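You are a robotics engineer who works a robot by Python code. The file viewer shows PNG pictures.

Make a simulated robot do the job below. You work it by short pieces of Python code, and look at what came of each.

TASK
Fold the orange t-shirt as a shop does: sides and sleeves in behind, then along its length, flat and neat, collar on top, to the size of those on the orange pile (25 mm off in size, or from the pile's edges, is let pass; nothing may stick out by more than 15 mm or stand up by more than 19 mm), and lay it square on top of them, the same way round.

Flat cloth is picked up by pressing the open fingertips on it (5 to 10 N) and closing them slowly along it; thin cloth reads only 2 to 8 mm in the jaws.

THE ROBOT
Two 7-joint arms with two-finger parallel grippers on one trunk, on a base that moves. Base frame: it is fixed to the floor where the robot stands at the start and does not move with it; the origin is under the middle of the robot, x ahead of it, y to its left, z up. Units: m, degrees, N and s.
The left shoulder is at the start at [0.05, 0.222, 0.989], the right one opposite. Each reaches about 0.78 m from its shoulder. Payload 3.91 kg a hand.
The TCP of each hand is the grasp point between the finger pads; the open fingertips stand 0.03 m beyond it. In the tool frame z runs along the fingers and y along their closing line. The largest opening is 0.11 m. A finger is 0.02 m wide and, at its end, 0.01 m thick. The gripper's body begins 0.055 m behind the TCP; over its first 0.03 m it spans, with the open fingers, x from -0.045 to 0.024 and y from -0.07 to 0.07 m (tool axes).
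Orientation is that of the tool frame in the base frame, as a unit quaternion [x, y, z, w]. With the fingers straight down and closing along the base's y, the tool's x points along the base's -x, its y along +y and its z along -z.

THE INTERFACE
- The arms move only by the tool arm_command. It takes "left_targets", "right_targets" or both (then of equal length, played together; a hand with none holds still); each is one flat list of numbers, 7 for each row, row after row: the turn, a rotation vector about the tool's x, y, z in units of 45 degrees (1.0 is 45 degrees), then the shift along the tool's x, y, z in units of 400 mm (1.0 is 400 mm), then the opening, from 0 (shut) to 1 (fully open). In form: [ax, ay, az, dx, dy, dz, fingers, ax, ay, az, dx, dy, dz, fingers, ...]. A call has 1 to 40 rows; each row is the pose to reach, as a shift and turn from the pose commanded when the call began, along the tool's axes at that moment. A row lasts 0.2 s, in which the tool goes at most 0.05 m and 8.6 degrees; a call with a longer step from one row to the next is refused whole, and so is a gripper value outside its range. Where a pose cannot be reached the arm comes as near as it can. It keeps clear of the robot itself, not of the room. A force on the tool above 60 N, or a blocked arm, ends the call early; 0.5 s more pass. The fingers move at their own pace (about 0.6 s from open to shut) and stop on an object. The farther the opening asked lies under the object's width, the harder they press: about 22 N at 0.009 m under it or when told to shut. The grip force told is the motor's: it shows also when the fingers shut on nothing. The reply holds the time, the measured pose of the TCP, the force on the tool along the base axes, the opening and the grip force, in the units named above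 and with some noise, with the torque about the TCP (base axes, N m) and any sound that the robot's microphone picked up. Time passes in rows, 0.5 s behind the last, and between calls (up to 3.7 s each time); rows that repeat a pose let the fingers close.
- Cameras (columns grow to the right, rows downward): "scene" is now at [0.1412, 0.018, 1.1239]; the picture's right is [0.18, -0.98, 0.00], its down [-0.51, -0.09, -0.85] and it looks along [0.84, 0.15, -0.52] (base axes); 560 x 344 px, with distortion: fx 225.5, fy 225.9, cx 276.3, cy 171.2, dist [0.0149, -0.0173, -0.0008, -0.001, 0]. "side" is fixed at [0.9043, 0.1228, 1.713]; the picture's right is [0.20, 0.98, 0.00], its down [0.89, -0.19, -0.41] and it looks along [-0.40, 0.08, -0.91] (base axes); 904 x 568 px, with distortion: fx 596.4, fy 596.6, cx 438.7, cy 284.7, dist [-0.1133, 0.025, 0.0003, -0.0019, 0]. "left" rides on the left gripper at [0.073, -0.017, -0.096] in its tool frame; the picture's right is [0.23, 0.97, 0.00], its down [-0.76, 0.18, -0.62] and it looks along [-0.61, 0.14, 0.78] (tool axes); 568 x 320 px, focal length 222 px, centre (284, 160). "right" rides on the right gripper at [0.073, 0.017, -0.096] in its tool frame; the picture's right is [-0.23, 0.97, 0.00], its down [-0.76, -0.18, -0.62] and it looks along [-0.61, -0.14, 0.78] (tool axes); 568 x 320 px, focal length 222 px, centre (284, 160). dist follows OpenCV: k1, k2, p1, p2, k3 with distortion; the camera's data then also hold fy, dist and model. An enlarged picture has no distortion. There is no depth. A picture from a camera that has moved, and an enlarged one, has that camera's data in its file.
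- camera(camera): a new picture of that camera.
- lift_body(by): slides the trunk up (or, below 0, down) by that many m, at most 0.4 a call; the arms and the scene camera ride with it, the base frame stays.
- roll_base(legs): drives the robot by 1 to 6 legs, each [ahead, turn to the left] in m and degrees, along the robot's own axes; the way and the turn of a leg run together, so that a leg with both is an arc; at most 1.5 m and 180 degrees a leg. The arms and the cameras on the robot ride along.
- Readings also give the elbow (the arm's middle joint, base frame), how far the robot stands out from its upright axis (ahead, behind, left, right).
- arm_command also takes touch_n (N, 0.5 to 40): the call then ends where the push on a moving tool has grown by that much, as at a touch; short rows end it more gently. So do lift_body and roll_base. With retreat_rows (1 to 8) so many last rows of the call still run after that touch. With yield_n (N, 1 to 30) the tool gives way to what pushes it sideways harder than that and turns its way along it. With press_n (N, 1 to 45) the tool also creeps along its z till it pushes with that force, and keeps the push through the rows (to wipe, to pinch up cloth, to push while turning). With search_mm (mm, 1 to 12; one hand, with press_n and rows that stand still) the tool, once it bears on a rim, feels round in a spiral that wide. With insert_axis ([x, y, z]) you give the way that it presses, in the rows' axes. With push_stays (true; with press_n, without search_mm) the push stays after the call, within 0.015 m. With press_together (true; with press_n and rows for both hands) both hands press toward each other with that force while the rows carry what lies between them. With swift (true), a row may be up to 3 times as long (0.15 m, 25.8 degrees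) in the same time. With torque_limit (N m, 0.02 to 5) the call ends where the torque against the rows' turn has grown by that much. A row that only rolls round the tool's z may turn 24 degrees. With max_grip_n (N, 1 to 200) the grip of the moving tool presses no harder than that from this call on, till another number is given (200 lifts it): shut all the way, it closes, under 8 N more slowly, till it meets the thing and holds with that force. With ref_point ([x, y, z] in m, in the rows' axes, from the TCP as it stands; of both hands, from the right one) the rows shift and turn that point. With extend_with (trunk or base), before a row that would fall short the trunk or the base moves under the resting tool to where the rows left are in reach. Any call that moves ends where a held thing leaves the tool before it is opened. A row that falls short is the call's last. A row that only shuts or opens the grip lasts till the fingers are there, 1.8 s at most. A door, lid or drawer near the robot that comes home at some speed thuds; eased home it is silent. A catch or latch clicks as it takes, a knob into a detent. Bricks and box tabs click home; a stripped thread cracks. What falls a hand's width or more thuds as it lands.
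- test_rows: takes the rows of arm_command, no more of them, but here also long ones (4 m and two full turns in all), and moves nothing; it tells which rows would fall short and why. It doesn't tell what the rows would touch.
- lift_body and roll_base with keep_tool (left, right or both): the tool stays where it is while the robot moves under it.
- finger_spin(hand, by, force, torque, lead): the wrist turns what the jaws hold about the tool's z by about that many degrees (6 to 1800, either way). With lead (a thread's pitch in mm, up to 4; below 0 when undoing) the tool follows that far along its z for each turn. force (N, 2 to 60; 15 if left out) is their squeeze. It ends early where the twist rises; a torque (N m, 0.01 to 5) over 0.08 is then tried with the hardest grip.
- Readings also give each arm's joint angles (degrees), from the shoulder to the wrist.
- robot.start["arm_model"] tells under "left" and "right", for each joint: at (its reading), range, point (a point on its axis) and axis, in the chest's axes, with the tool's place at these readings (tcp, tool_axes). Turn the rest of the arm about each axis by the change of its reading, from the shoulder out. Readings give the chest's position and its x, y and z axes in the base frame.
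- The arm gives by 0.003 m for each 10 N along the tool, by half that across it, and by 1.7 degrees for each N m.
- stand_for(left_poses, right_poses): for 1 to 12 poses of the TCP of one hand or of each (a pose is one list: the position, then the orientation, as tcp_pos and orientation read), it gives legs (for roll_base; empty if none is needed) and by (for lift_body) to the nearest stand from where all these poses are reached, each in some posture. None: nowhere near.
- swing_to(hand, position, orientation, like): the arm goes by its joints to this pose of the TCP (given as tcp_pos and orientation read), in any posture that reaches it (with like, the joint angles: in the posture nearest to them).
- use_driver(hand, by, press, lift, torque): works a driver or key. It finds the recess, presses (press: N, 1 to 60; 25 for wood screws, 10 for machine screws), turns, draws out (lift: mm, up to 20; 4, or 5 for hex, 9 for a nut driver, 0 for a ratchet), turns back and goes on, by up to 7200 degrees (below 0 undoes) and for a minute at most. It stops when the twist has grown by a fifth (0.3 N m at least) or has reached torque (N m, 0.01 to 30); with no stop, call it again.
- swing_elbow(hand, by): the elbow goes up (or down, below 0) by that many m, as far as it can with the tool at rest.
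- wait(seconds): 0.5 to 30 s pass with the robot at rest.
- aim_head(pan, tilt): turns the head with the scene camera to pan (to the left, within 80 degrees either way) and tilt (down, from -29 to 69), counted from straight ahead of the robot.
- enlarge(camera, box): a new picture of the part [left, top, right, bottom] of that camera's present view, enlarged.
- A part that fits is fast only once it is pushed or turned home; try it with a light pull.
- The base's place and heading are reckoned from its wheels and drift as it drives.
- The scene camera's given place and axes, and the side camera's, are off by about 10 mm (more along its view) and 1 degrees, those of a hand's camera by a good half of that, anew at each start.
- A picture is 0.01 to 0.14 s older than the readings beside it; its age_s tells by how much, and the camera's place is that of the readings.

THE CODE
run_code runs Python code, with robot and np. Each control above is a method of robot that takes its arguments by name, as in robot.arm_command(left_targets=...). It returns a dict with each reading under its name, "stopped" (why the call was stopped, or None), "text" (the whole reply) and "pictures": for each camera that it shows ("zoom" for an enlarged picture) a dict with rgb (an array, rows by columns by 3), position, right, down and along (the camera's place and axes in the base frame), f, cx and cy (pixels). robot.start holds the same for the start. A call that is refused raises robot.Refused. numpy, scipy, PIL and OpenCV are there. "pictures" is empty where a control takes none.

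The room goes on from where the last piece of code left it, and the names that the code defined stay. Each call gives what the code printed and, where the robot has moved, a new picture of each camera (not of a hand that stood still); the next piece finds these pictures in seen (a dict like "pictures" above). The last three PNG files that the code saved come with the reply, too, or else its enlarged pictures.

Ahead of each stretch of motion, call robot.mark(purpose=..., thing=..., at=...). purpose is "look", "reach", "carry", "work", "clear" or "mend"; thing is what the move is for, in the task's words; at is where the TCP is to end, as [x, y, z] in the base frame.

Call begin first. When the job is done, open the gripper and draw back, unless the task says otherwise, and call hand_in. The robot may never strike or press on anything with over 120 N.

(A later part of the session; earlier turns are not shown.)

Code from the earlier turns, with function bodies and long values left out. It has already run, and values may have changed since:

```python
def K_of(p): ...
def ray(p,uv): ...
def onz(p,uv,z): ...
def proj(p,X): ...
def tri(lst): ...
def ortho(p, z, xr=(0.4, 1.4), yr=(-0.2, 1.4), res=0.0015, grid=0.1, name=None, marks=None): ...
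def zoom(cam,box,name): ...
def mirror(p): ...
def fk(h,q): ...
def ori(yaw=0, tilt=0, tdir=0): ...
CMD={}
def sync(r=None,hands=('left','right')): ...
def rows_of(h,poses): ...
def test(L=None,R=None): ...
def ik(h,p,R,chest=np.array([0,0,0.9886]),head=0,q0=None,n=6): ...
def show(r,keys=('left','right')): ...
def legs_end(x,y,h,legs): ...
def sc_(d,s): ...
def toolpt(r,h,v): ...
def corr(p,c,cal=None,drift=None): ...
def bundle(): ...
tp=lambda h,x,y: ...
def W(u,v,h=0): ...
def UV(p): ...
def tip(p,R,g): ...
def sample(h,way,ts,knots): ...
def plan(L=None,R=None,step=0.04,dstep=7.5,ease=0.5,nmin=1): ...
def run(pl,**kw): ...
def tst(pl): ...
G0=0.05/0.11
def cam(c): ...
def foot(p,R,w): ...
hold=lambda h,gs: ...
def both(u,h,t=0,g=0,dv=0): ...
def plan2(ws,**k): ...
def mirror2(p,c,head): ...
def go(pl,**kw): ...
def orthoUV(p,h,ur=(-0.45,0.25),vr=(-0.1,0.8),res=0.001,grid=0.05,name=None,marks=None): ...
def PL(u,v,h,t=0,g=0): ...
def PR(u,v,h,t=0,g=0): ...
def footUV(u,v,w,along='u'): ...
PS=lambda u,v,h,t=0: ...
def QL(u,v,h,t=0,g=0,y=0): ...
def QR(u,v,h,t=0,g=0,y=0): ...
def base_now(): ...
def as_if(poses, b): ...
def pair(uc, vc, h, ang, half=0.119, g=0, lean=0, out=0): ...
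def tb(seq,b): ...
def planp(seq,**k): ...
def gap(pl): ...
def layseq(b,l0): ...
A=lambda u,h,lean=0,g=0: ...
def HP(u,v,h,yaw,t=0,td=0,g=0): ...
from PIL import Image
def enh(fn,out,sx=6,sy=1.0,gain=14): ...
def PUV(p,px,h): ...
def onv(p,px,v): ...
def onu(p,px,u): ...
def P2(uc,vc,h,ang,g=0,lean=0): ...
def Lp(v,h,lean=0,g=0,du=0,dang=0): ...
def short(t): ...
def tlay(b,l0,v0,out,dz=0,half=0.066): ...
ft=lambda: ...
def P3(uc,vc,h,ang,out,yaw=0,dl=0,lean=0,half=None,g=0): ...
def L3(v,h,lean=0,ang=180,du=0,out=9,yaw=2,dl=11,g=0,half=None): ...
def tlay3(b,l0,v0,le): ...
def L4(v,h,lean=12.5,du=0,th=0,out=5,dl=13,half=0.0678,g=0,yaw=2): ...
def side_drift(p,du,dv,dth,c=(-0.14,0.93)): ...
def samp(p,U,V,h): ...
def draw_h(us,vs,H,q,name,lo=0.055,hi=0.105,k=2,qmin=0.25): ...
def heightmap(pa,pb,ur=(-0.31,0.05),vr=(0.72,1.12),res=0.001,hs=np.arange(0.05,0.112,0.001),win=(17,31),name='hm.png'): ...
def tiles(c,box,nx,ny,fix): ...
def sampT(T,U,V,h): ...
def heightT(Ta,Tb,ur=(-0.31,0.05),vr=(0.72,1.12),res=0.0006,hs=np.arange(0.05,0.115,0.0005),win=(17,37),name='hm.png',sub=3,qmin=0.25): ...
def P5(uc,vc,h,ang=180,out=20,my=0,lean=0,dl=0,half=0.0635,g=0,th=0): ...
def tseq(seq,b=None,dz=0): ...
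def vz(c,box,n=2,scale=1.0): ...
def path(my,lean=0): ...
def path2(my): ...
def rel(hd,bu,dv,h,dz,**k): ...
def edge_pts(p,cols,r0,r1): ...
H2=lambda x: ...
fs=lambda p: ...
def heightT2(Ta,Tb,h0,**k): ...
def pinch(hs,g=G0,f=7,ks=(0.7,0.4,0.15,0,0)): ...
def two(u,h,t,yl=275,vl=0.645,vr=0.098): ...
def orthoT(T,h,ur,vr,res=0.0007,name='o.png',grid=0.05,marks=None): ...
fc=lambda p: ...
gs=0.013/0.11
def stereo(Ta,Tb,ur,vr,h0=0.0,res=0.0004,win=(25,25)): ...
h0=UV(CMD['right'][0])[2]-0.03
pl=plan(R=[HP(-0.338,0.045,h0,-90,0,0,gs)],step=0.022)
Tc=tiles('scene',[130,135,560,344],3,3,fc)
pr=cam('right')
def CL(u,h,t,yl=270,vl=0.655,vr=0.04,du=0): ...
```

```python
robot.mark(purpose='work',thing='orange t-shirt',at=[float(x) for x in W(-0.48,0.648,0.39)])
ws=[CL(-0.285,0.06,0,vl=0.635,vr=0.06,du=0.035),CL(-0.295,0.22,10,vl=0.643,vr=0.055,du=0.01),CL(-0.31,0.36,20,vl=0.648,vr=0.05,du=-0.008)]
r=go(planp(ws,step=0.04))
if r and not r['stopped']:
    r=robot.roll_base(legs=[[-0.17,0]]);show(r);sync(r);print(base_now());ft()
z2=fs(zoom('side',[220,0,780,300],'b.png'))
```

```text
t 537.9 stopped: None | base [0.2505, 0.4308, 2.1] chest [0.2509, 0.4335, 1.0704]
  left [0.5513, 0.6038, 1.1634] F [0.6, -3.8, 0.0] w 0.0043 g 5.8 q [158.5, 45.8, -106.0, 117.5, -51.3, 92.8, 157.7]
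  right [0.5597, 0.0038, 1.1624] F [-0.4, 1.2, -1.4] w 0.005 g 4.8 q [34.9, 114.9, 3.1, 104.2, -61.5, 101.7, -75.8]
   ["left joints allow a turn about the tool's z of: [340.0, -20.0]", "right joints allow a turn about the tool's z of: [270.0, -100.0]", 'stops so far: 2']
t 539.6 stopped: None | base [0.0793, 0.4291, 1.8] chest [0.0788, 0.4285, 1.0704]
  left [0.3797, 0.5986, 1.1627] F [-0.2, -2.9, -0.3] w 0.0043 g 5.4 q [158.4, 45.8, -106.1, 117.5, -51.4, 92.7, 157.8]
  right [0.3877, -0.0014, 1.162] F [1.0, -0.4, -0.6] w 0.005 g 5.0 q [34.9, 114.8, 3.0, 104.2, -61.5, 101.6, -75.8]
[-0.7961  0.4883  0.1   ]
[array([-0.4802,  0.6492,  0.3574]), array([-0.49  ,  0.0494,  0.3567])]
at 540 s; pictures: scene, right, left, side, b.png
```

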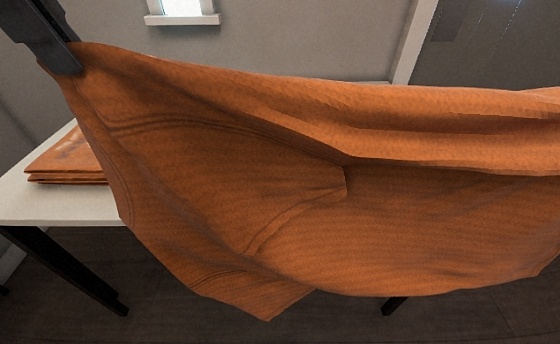

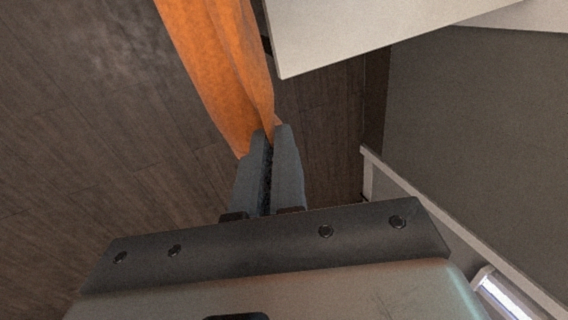

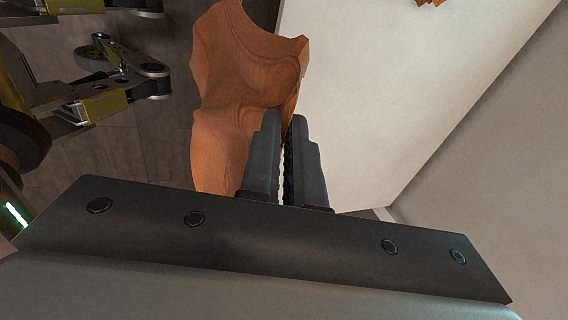

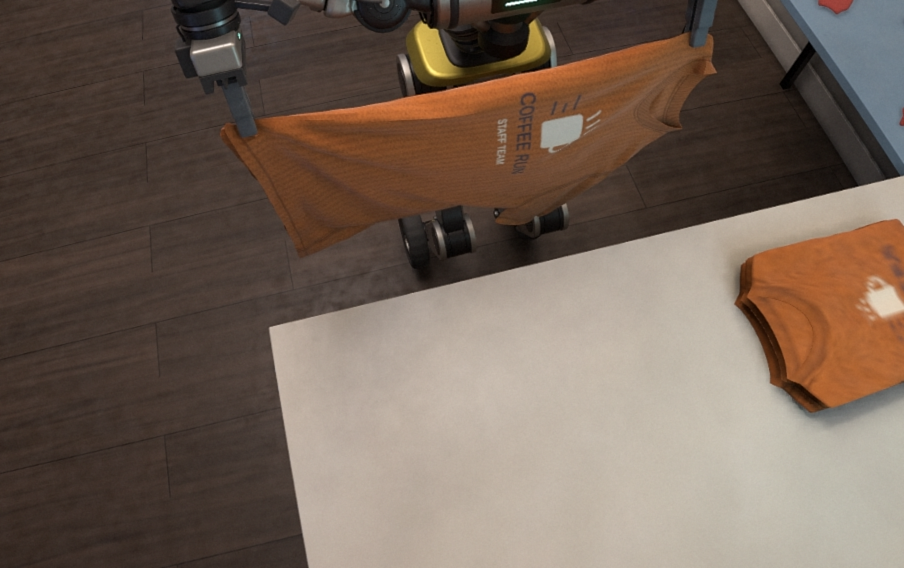

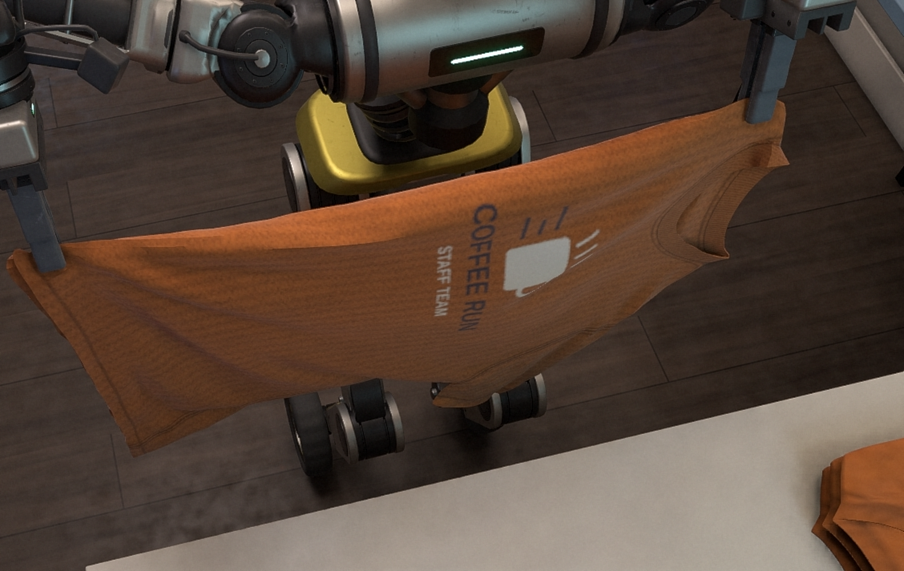

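```python
pc=cam('scene')
for px in[(62,243),(200,228),(400,188),(600,146),(745,100)]: print('side top',onu(z2,px,-0.485))
for px in[(85,45),(200,67),(300,80),(400,84),(540,90)]: print('scene top',onu(pc,px,-0.485))
for nm,px in[('hem corner',(133,456)),('far tip',(728,256)),('near tip',(789,163)),('cuff',(435,403)),('STAFF',(443,282))]: print(nm,onu(z2,px,-0.48),onu(z2,px,-0.455))
for nm,px in[('cuff top',(268,321)),('cuff low',(312,293)),('bottom',(400,297)),('hemc',(533,275)),('sl1 cuff top',(248,255)),('sl1 low',(345,195)),('armpit',(344,157))]: print(nm,onu(pc,px,-0.485))
z=zoom('scene',[60,20,460,330],'a.png');Image.fromarray(z['rgb']).resize((1120,688),Image.LANCZOS).save('a.png')
```

```text
side top [-0.485  0.066  0.384]
side top [-0.485  0.171  0.367]
side top [-0.485  0.335  0.363]
side top [-0.485  0.51   0.36 ]
side top [-0.485  0.634  0.377]
scene top [-0.485  0.627  0.373]
scene top [-0.485  0.549  0.356]
scene top [-0.485  0.472  0.345]
scene top [-0.485  0.39   0.339]
scene top [-0.485  0.265  0.333]
hem corner [-0.48   0.045  0.044] [-0.455  0.05   0.089]
far tip [-0.48   0.707  0.158] [-0.455  0.679  0.197]
near tip [-0.48   0.715  0.288] [-0.455  0.686  0.321]
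cuff [-0.48   0.397 -0.006] [-0.455  0.384  0.042]
STAFF [-0.48   0.383  0.229] [-0.455  0.372  0.265]
cuff top [-0.485  0.524 -0.324]
cuff low [-0.485  0.419 -0.12 ]
bottom [-0.485  0.21  -0.162]
hemc [-0.485 -0.045 -0.07 ]
sl1 cuff top [-0.485  0.542  0.059]
sl1 low [-0.485  0.409  0.204]
armpit [-0.485  0.422  0.264]
at 543 s; pictures: a.png
```

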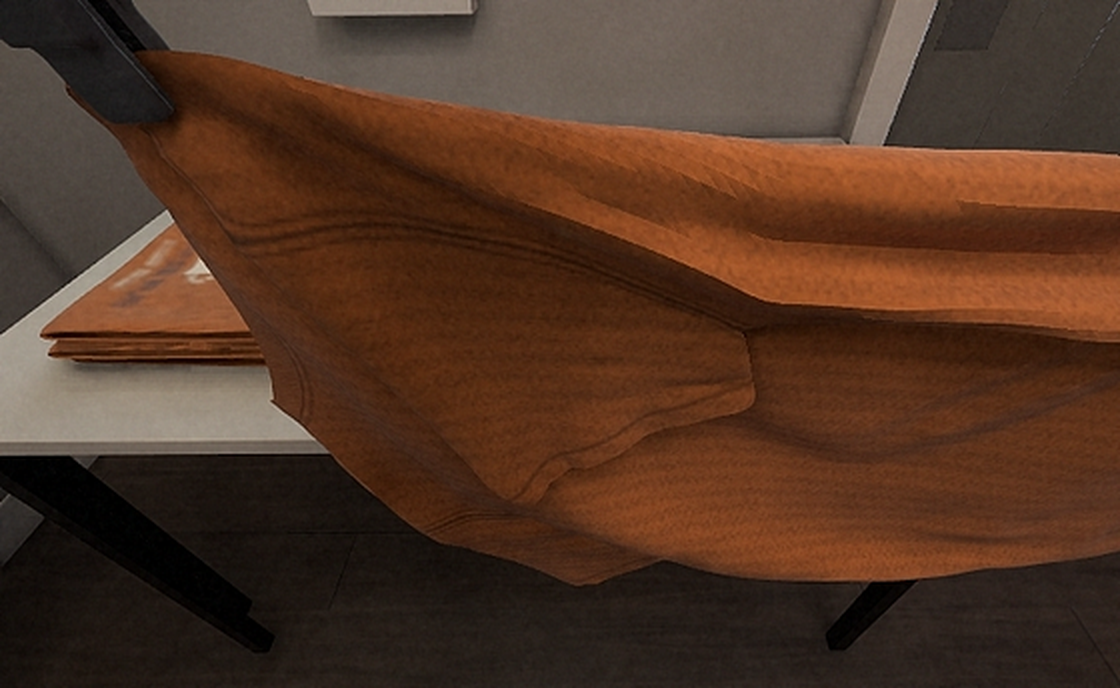

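```python
VL,VR=0.655,0.033
def CL(u,h,t,yl=270,vl=None,vr=None,du=-0.011): return [HP(u,vl or VL,h,yl-1,t,0,0),HP(u+du,vr or VR,h,-91,t,0,0)]
a=[CL(-0.465,0.30,4)]
b=[CL(-0.2,0.278,14),CL(-0.06,0.27,27),CL(0.009,0.268,38)]
print(tseq(a),'|',tseq([CL(-0.33,0.30,4)]+b+[CL(0.003,0.234,37),CL(-0.087,0.202,27),CL(-0.205,0.12,18),CL(-0.32,0.017,13),CL(-0.355,0.03,6)],(-0.66,0.488,0)))
print(tseq(a+[CL(-0.465,0.285,4)]))
```

```text
OK | OK
OK
at 544 s; pictures: scene, side
```

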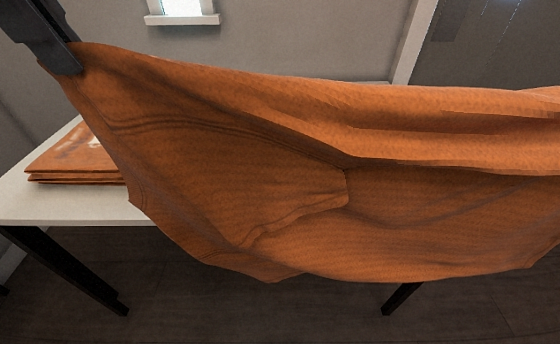

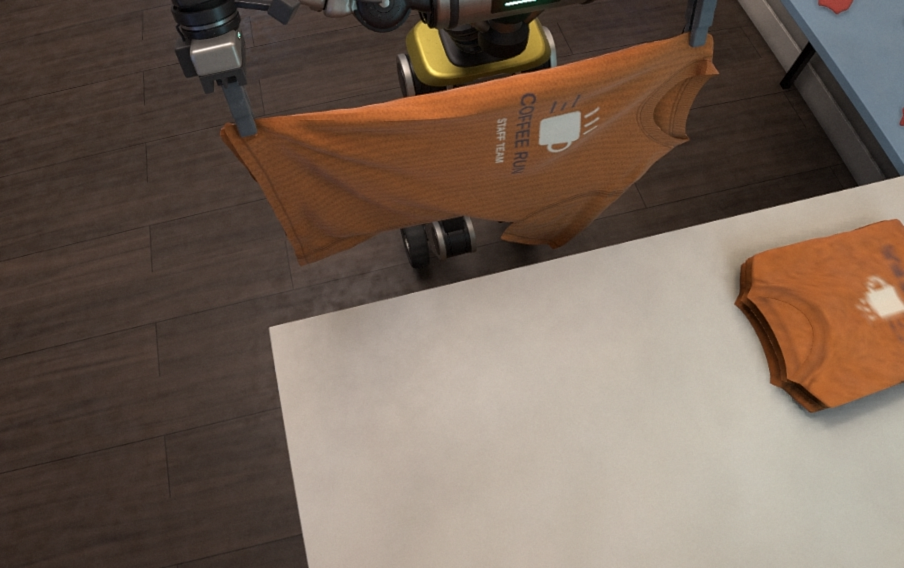

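```python
robot.mark(purpose='work',thing='orange t-shirt',at=[float(x) for x in W(0.0,VL,0.29)])
r=go(planp([CL(-0.465,0.295,4)],step=0.015,dstep=3))
z2=fs(zoom('side',[220,0,780,300],'b.png'))
```

```text
t 545.8 stopped: None | base [0.0802, 0.4305, 1.9] chest [0.0782, 0.4284, 1.0698]
  left [0.402, 0.6045, 1.1017] F [0.3, -3.0, -0.1] w 0.0043 g 5.2 q [147.4, 44.4, -111.2, 114.5, -49.2, 92.4, 152.5]
  right [0.4093, -0.017, 1.1008] F [0.6, 2.0, -0.4] w 0.005 g 4.8 q [17.3, 118.8, 1.1, 99.4, -59.1, 99.5, -80.2]
   ["left joints allow a turn about the tool's z of: [340.0, -30.0]", "right joints allow a turn about the tool's z of: [270.0, -100.0]", 'stops so far: 2']
at 546 s; pictures: scene, right, left, side, b.png
```

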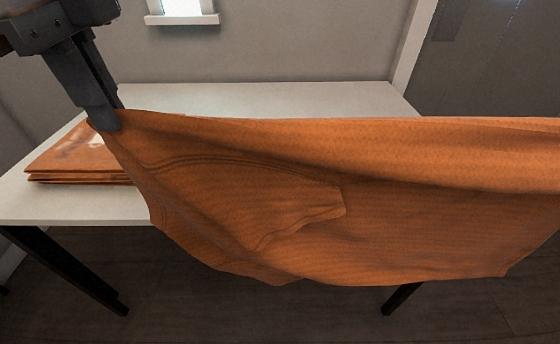

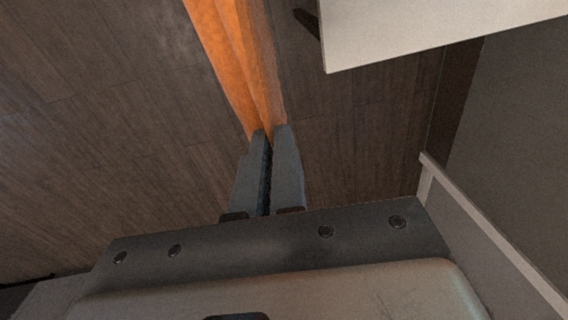

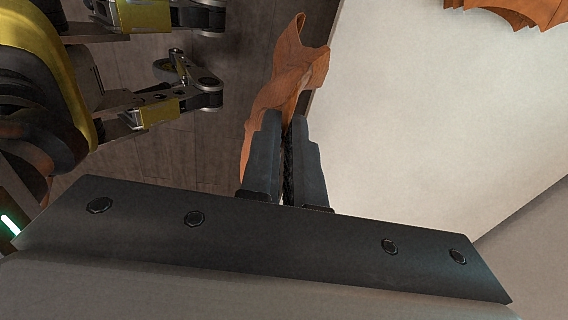

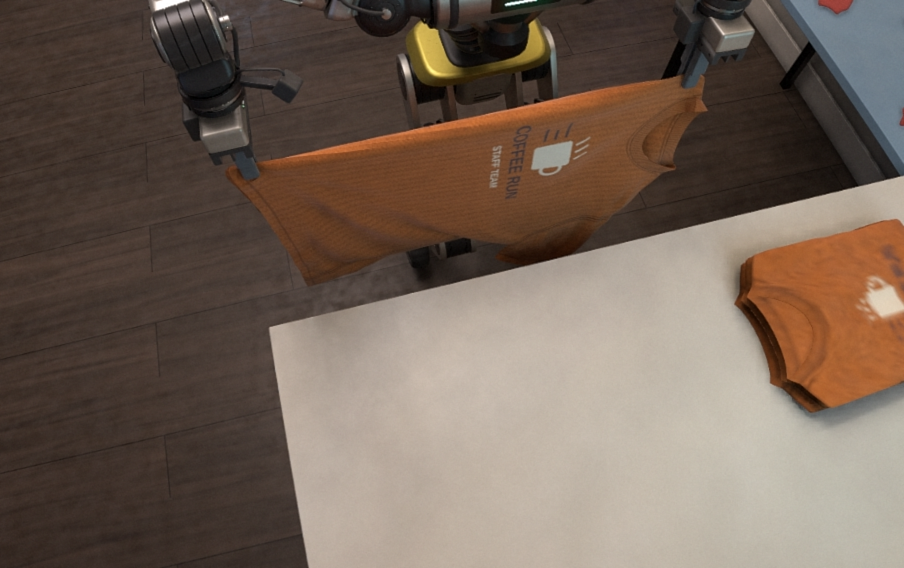

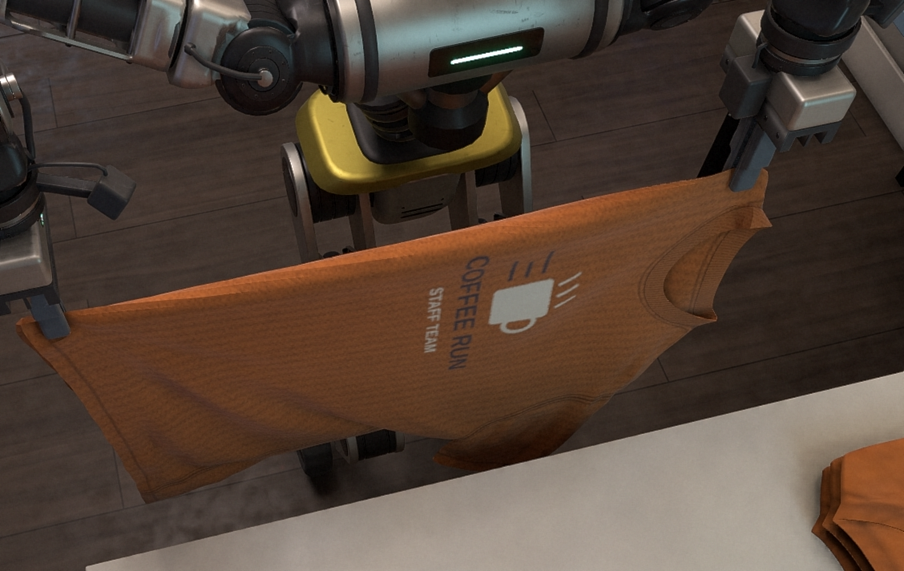

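```python
r=robot.roll_base(legs=[[0.135,0]]);show(r);sync(r);print(base_now());ft()
r=go(planp([CL(-0.2,0.278,14),CL(-0.06,0.27,27),CL(0.009,0.268,38)],step=0.035))
Tc=tiles('scene',[130,40,560,320],3,3,fc);orthoT(Tc,0.005,(-0.42,0.08),(-0.05,0.78),name='a.png')
```

```text
t 548.1 stopped: None | base [0.2204, 0.4354, 2.0] chest [0.2172, 0.4326, 1.0698]
  left [0.5412, 0.6083, 1.1013] F [1.1, -2.5, 0.1] w 0.0043 g 5.3 q [147.4, 44.4, -111.2, 114.5, -49.3, 92.3, 152.6]
  right [0.5482, -0.0128, 1.1011] F [0.5, 2.5, -0.4] w 0.005 g 4.5 q [17.2, 118.8, 1.2, 99.3, -59.1, 99.5, -80.2]
[-0.6576  0.4883  0.3   ]
[array([-0.3265,  0.6542,  0.2944]), array([-0.3378,  0.0334,  0.2942])]
t 550.6 stopped: None | base [0.2148, 0.4313, 1.9] chest [0.2176, 0.4326, 1.07]
  left [0.8599, 0.6182, 1.0679] F [-0.9, -4.9, -0.6] w 0.0043 g 5.4 q [121.8, 24.1, -117.1, 68.7, -84.2, 60.3, 133.2]
  right [0.8678, -0.0035, 1.0691] F [0.7, 2.2, -0.1] w 0.0046 g 5.2 q [-49.8, 138.1, 34.5, 50.6, -47.4, 53.1, -96.2]
   ["left joints allow a turn about the tool's z of: [300.0, -40.0]", "right joints allow a turn about the tool's z of: [280.0, -80.0]", 'stops so far: 2']
at 551 s; pictures: scene, right, left, side, a.png
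```

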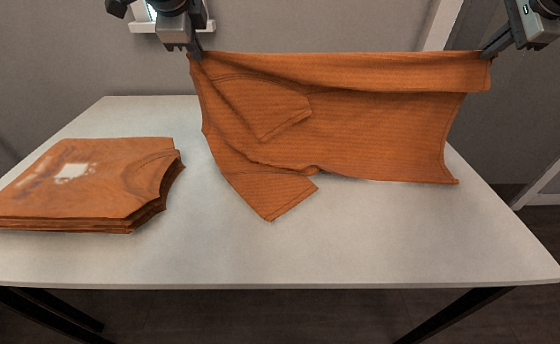

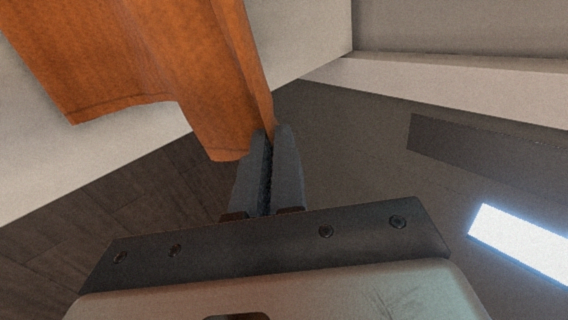

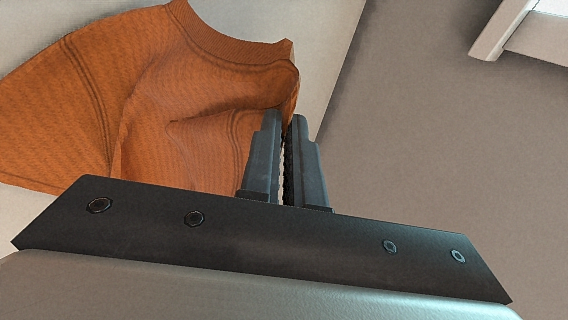

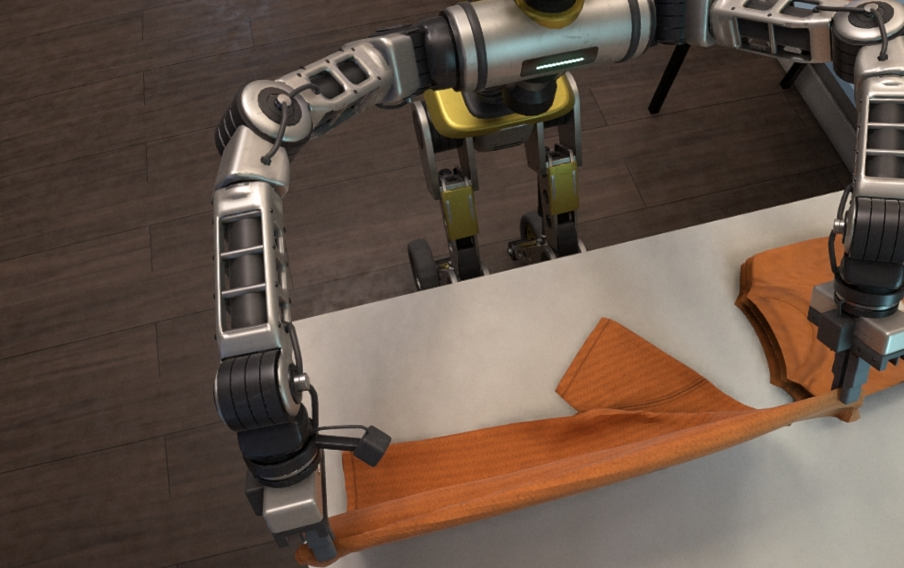

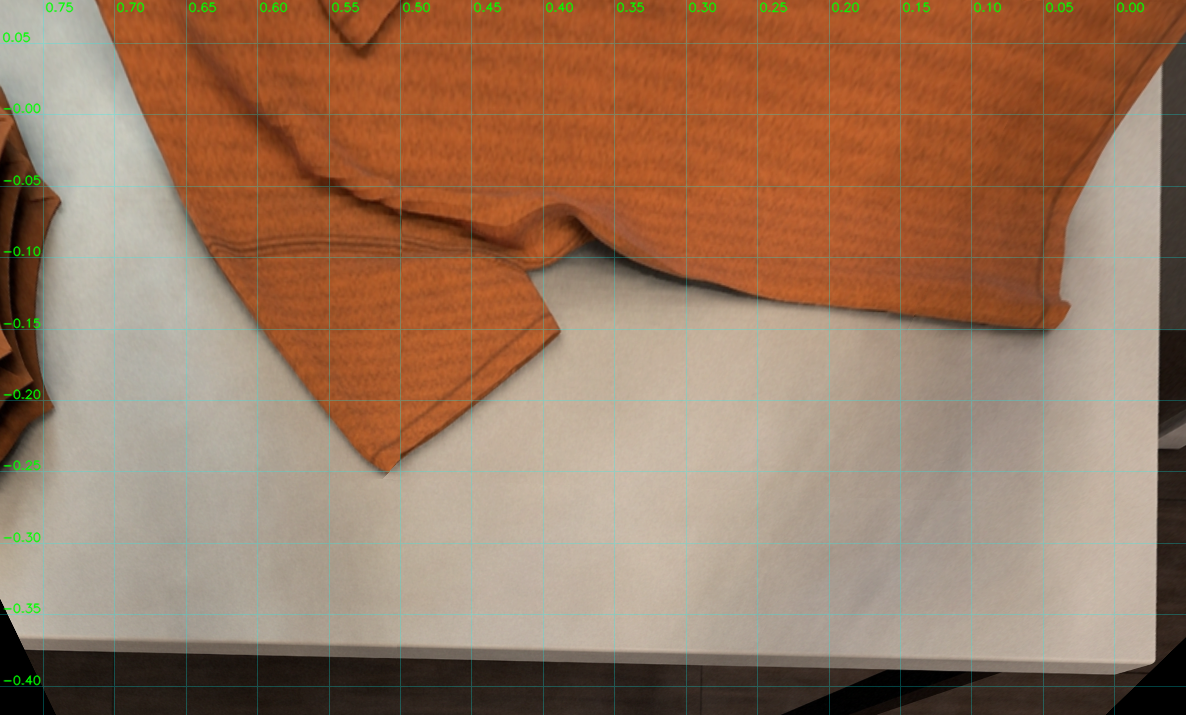

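```python
z=zoom('scene',[180,110,400,235],'b.png');Image.fromarray(z['rgb']).resize((1120,688),Image.LANCZOS).save('b.png')
robot.mark(purpose='work',thing='orange t-shirt',at=[float(x) for x in W(-0.2,VL,0.15)])
ws=[CL(0.006,0.236,37,du=-0.014),CL(-0.008,0.222,36,du=-0.016),CL(-0.045,0.213,32,du=-0.018),CL(-0.087,0.201,27,du=-0.02),CL(-0.13,0.18,23,du=-0.02),CL(-0.168,0.152,20,du=-0.02),CL(-0.2,0.118,17,du=-0.02)]
r=go(planp(ws,step=0.026))
Ts=tiles('side',[290,290,790,568],3,2,fs);orthoT(Ts,0.008,(-0.36,0.08),(-0.05,0.78),name='a.png')
```

```text
t 555.2 stopped: None | base [0.2148, 0.4313, 1.9] chest [0.2176, 0.4326, 1.0704]
  left [0.6613, 0.6122, 0.9236] F [1.1, -4.9, 1.4] w 0.0043 g 5.4 q [125.6, 39.6, -126.2, 114.6, -86.1, 62.2, 158.4]
  right [0.6601, -0.0088, 0.9237] F [0.6, 1.7, -0.7] w 0.0046 g 4.5 q [-13.5, 115.4, -0.3, 101.9, -71.4, 54.7, -76.0]
   ["left joints allow a turn about the tool's z of: [330.0, -10.0]", "right joints allow a turn about the tool's z of: [280.0, -100.0]", 'stops so far: 2']
at 555 s; pictures: scene, right, left, side, b.png, a.png
```

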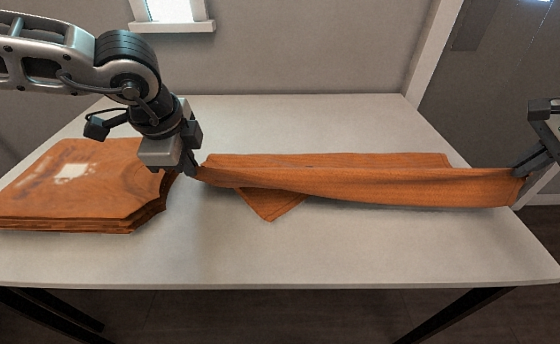

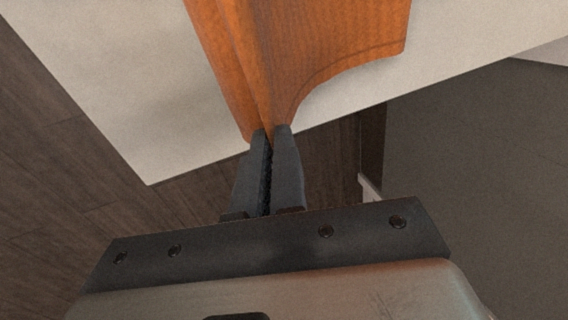

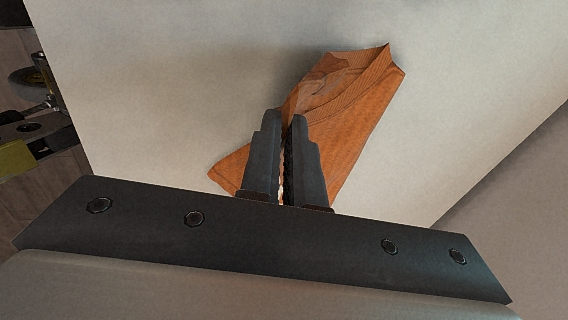

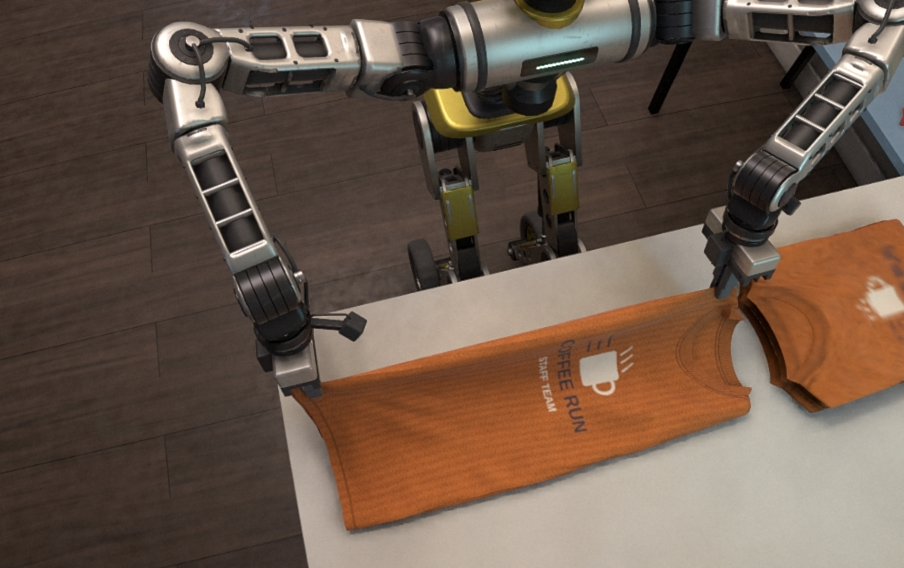

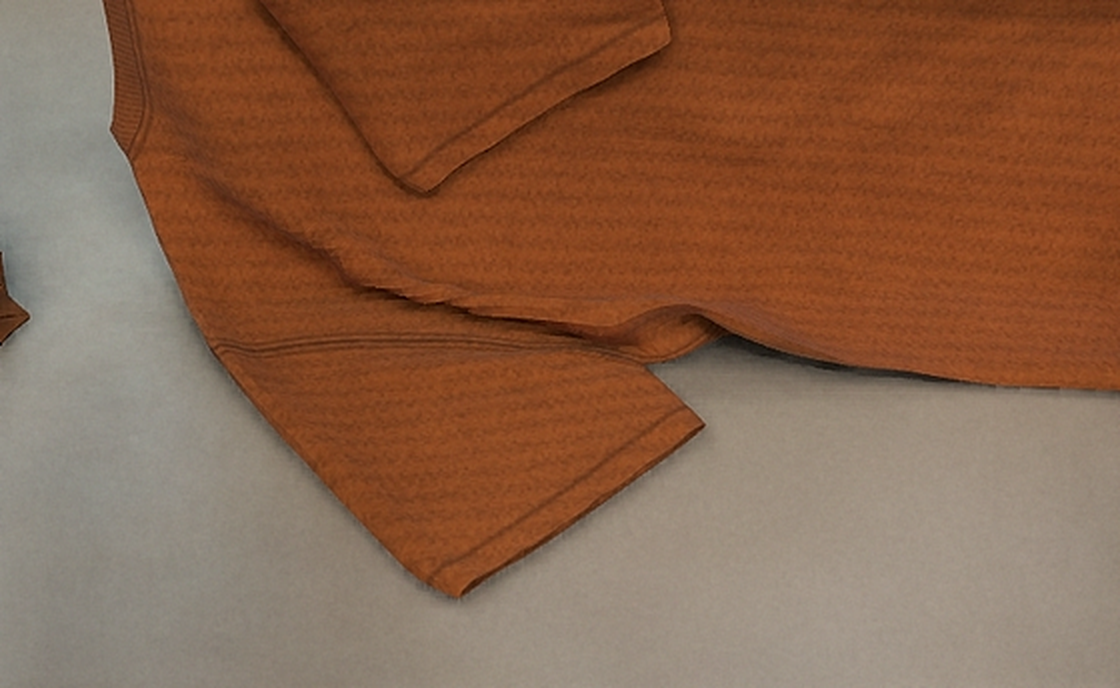

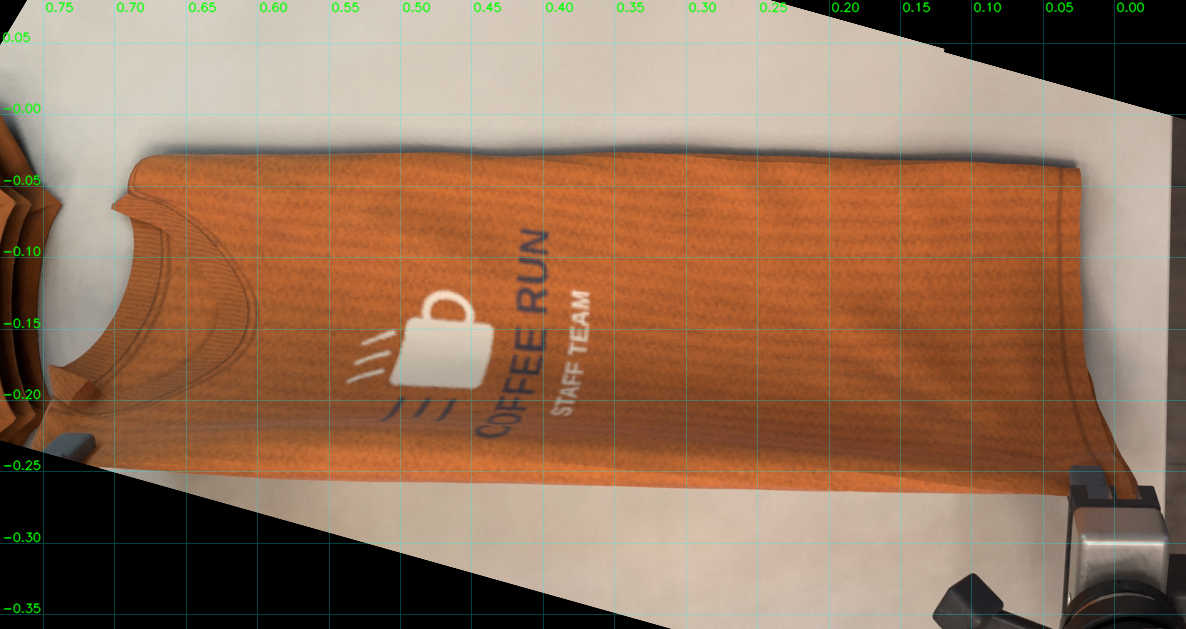

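```python
robot.mark(purpose='work',thing='orange t-shirt',at=[float(x) for x in W(-0.26,VL,0.11)])
ws=[CL(-0.232,0.106,16,du=-0.008),CL(-0.255,0.088,15,du=-0.0)]
ws[0][1]=HP(-0.238,VR,0.095,-91,16,0,0);ws[1][1]=HP(-0.256,VR,0.07,-91,15,0,0)
r=go(planp(ws,step=0.015))
Ts=tiles('side',[290,270,790,568],3,2,fs);orthoT(Ts,0.008,(-0.36,0.04),(-0.05,0.78),name='a.png')
z=zoom('scene',[150,140,400,250],'b.png');Image.fromarray(z['rgb']).resize((1120,688),Image.LANCZOS).save('b.png')
```

```text
t 556.7 stopped: None | base [0.2148, 0.4313, 1.9] chest [0.2177, 0.4326, 1.07]
  left [0.607, 0.6104, 0.8943] F [1.5, -3.6, 1.6] w 0.0043 g 5.4 q [121.9, 44.2, -124.4, 126.1, -93.2, 64.7, 167.9]
  right [0.6253, -0.01, 0.8757] F [1.7, 1.1, 0.2] w 0.0046 g 4.4 q [-7.3, 112.5, -12.4, 108.4, -78.1, 50.0, -72.8]
   ["left joints allow a turn about the tool's z of: [340.0, 0.0]", "right joints allow a turn about the tool's z of: [290.0, -100.0]", 'stops so far: 2']
at 557 s; pictures: scene, right, left, side, a.png, b.png
```

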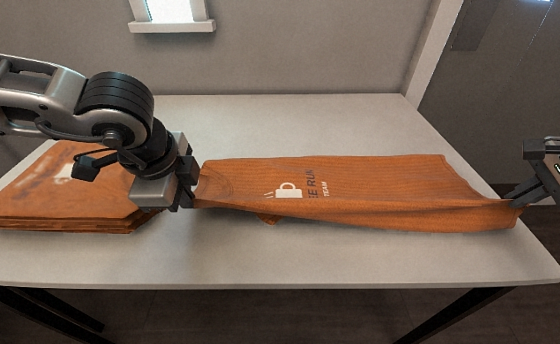

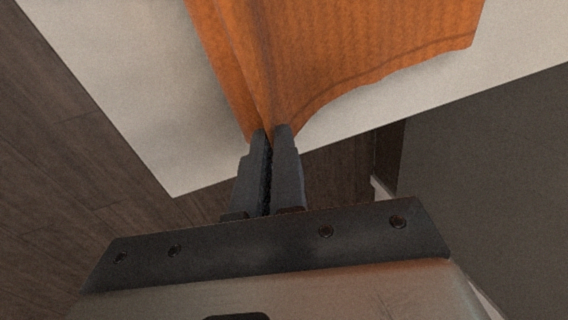

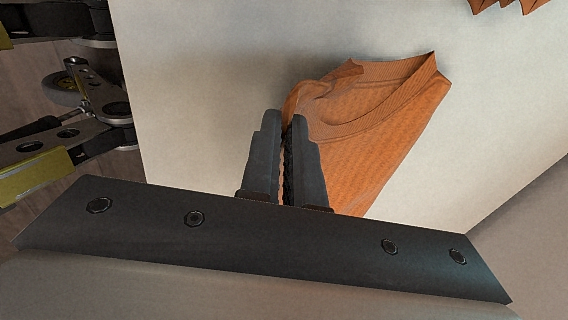

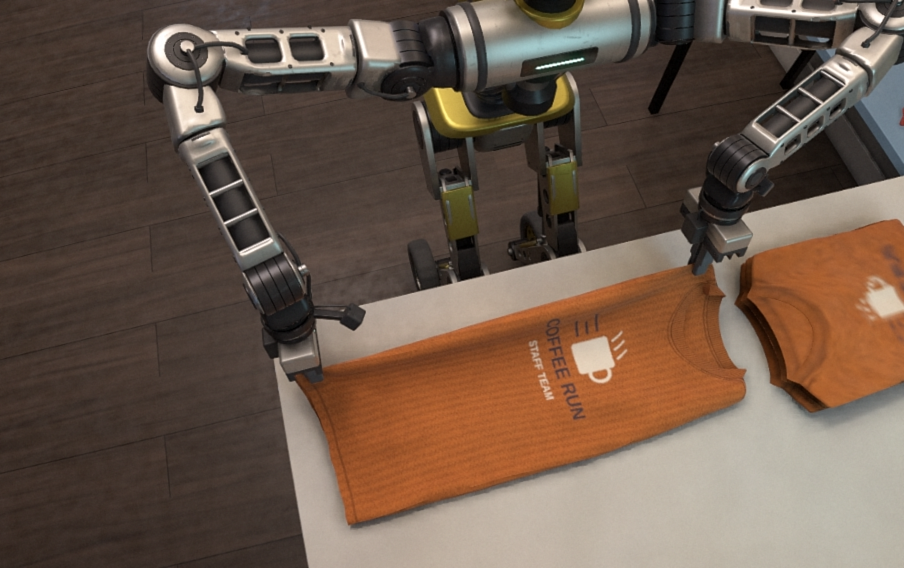

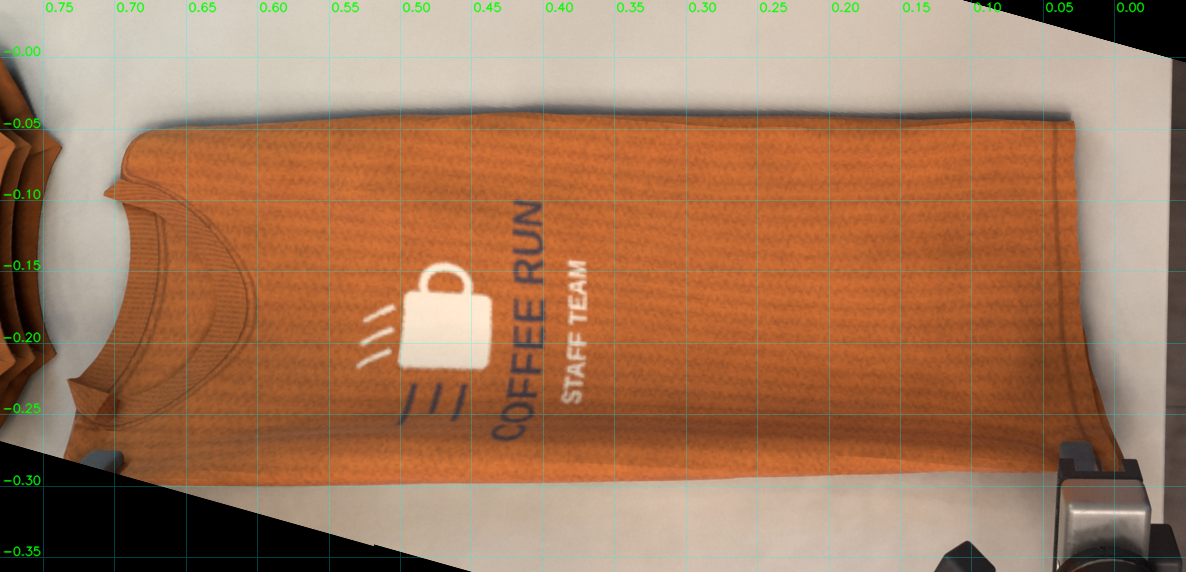

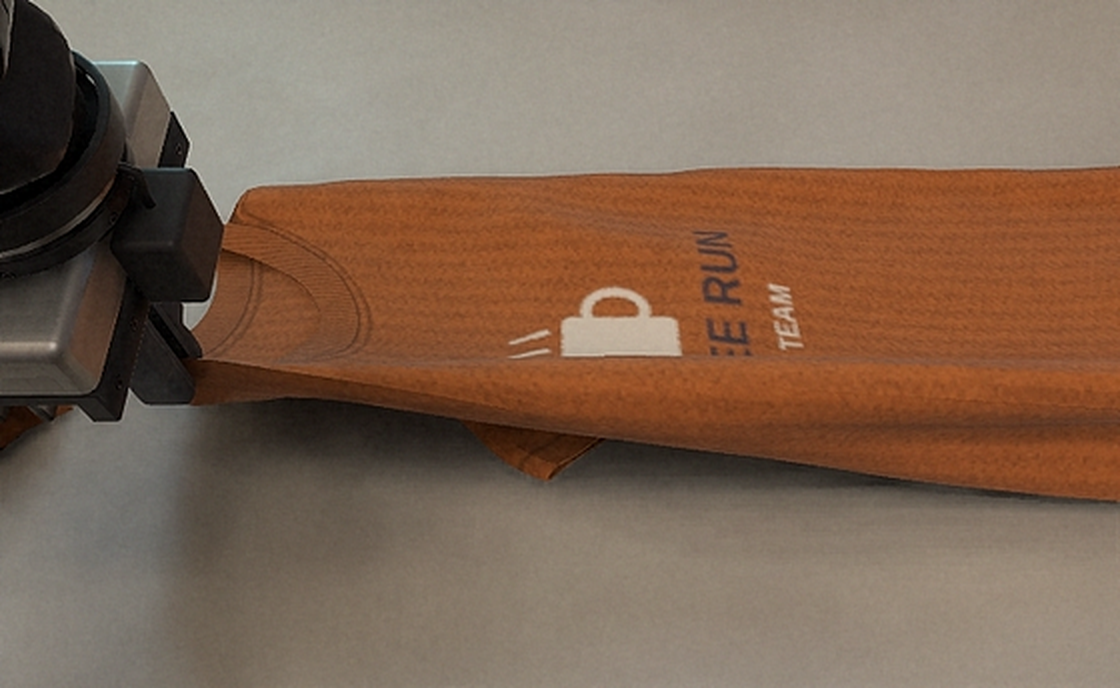

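```python
z=fc(zoom('scene',[380,160,550,262],'b.png'));Image.fromarray(z['rgb']).resize((1120,688),Image.LANCZOS).save('b.png')
zr=corr(robot.enlarge(camera='right',box=[150,0,420,170])['pictures']['zoom'],'right');Image.fromarray(zr['rgb']).resize((1136,640),Image.LANCZOS).save('c.png')
pc=cam('scene')
for px in[(513,228),(470,232),(420,232),(370,229),(320,223)]: print(px,[onu(pc,px,u) for u in(-0.24,-0.26,-0.28)])
```

```text
(513, 228) [array([-0.24 , -0.07 , -0.055]), array([-0.26 , -0.031, -0.023]), array([-0.28 ,  0.008,  0.01 ])]
(470, 232) [array([-0.24 ,  0.031, -0.065]), array([-0.26 ,  0.063, -0.032]), array([-0.28 ,  0.095,  0.001])]
(420, 232) [array([-0.24 ,  0.155, -0.059]), array([-0.26 ,  0.179, -0.026]), array([-0.28 ,  0.202,  0.007])]
(370, 229) [array([-0.24 ,  0.278, -0.04 ]), array([-0.26 ,  0.293, -0.009]), array([-0.28 ,  0.308,  0.023])]
(320, 223) [array([-0.24 ,  0.397, -0.011]), array([-0.26 ,  0.404,  0.019]), array([-0.28 ,  0.411,  0.048])]
at 557 s; pictures: b.png, c.png
```

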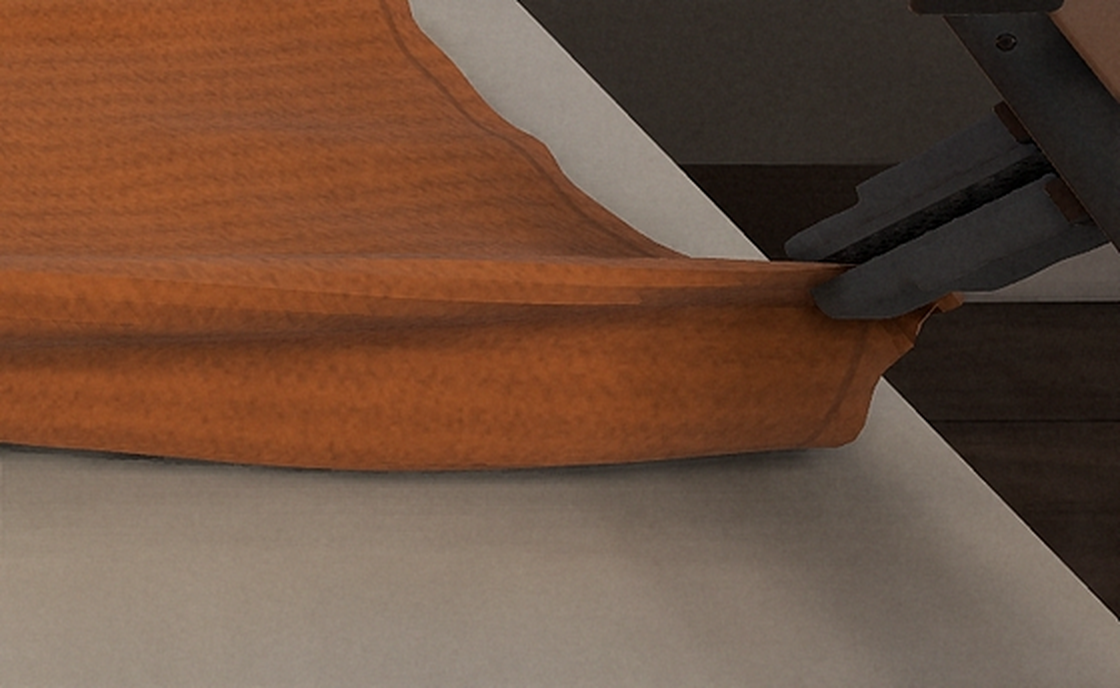

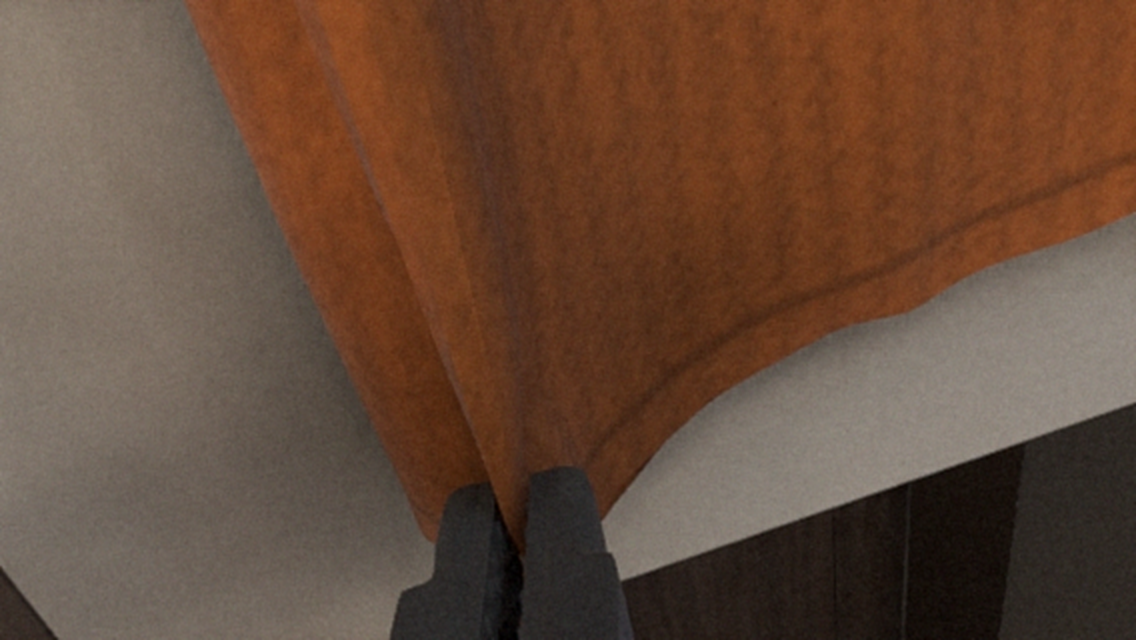

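```python
robot.mark(purpose='work',thing='orange t-shirt',at=[float(x) for x in W(-0.29,VL,0.046)])
Lp_=[(-0.248,0.097,16),(-0.236,0.102,18),(-0.236,0.092,19),(-0.252,0.072,19),(-0.27,0.047,17),(-0.284,0.027,15),(-0.29,0.018,14)]
Rp_=[(-0.236,0.102,18),(-0.203,0.106,24),(-0.198,0.082,26),(-0.224,0.066,25),(-0.254,0.046,21),(-0.277,0.026,17),(-0.287,0.018,15)]
r=go(plan([HP(u,VL,h,269,t,0,0) for u,h,t in Lp_],[HP(u,VR,h,-91,t,0,0) for u,h,t in Rp_],step=0.016,dstep=4))
Ts=tiles('side',[290,250,790,560],3,2,fs);orthoT(Ts,0.008,(-0.38,0.02),(-0.05,0.78),name='a.png')
Tc=tiles('scene',[150,140,560,270],3,2,fc);orthoT(Tc,0.008,(-0.38,0.02),(-0.05,0.78),name='b.png')
```

```text
t 560.6 stopped: None | base [0.2148, 0.4313, 1.9] chest [0.2175, 0.4326, 1.0699]
  left [0.5723, 0.6099, 0.8246] F [1.5, -2.8, 0.5] w 0.0043 g 5.6 q [88.6, 51.7, -102.7, 131.7, -114.1, 78.2, 172.4]
  right [0.594, -0.0112, 0.8242] F [0.1, 1.6, -0.4] w 0.0046 g 5.3 q [-6.0, 111.9, -23.9, 113.1, -85.7, 40.3, -68.3]
   ["left joints allow a turn about the tool's z of: [350.0, 0.0]", "right joints allow a turn about the tool's z of: [320.0, -100.0]", 'stops so far: 2']
at 561 s; pictures: scene, right, left, side, a.png, b.png
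```

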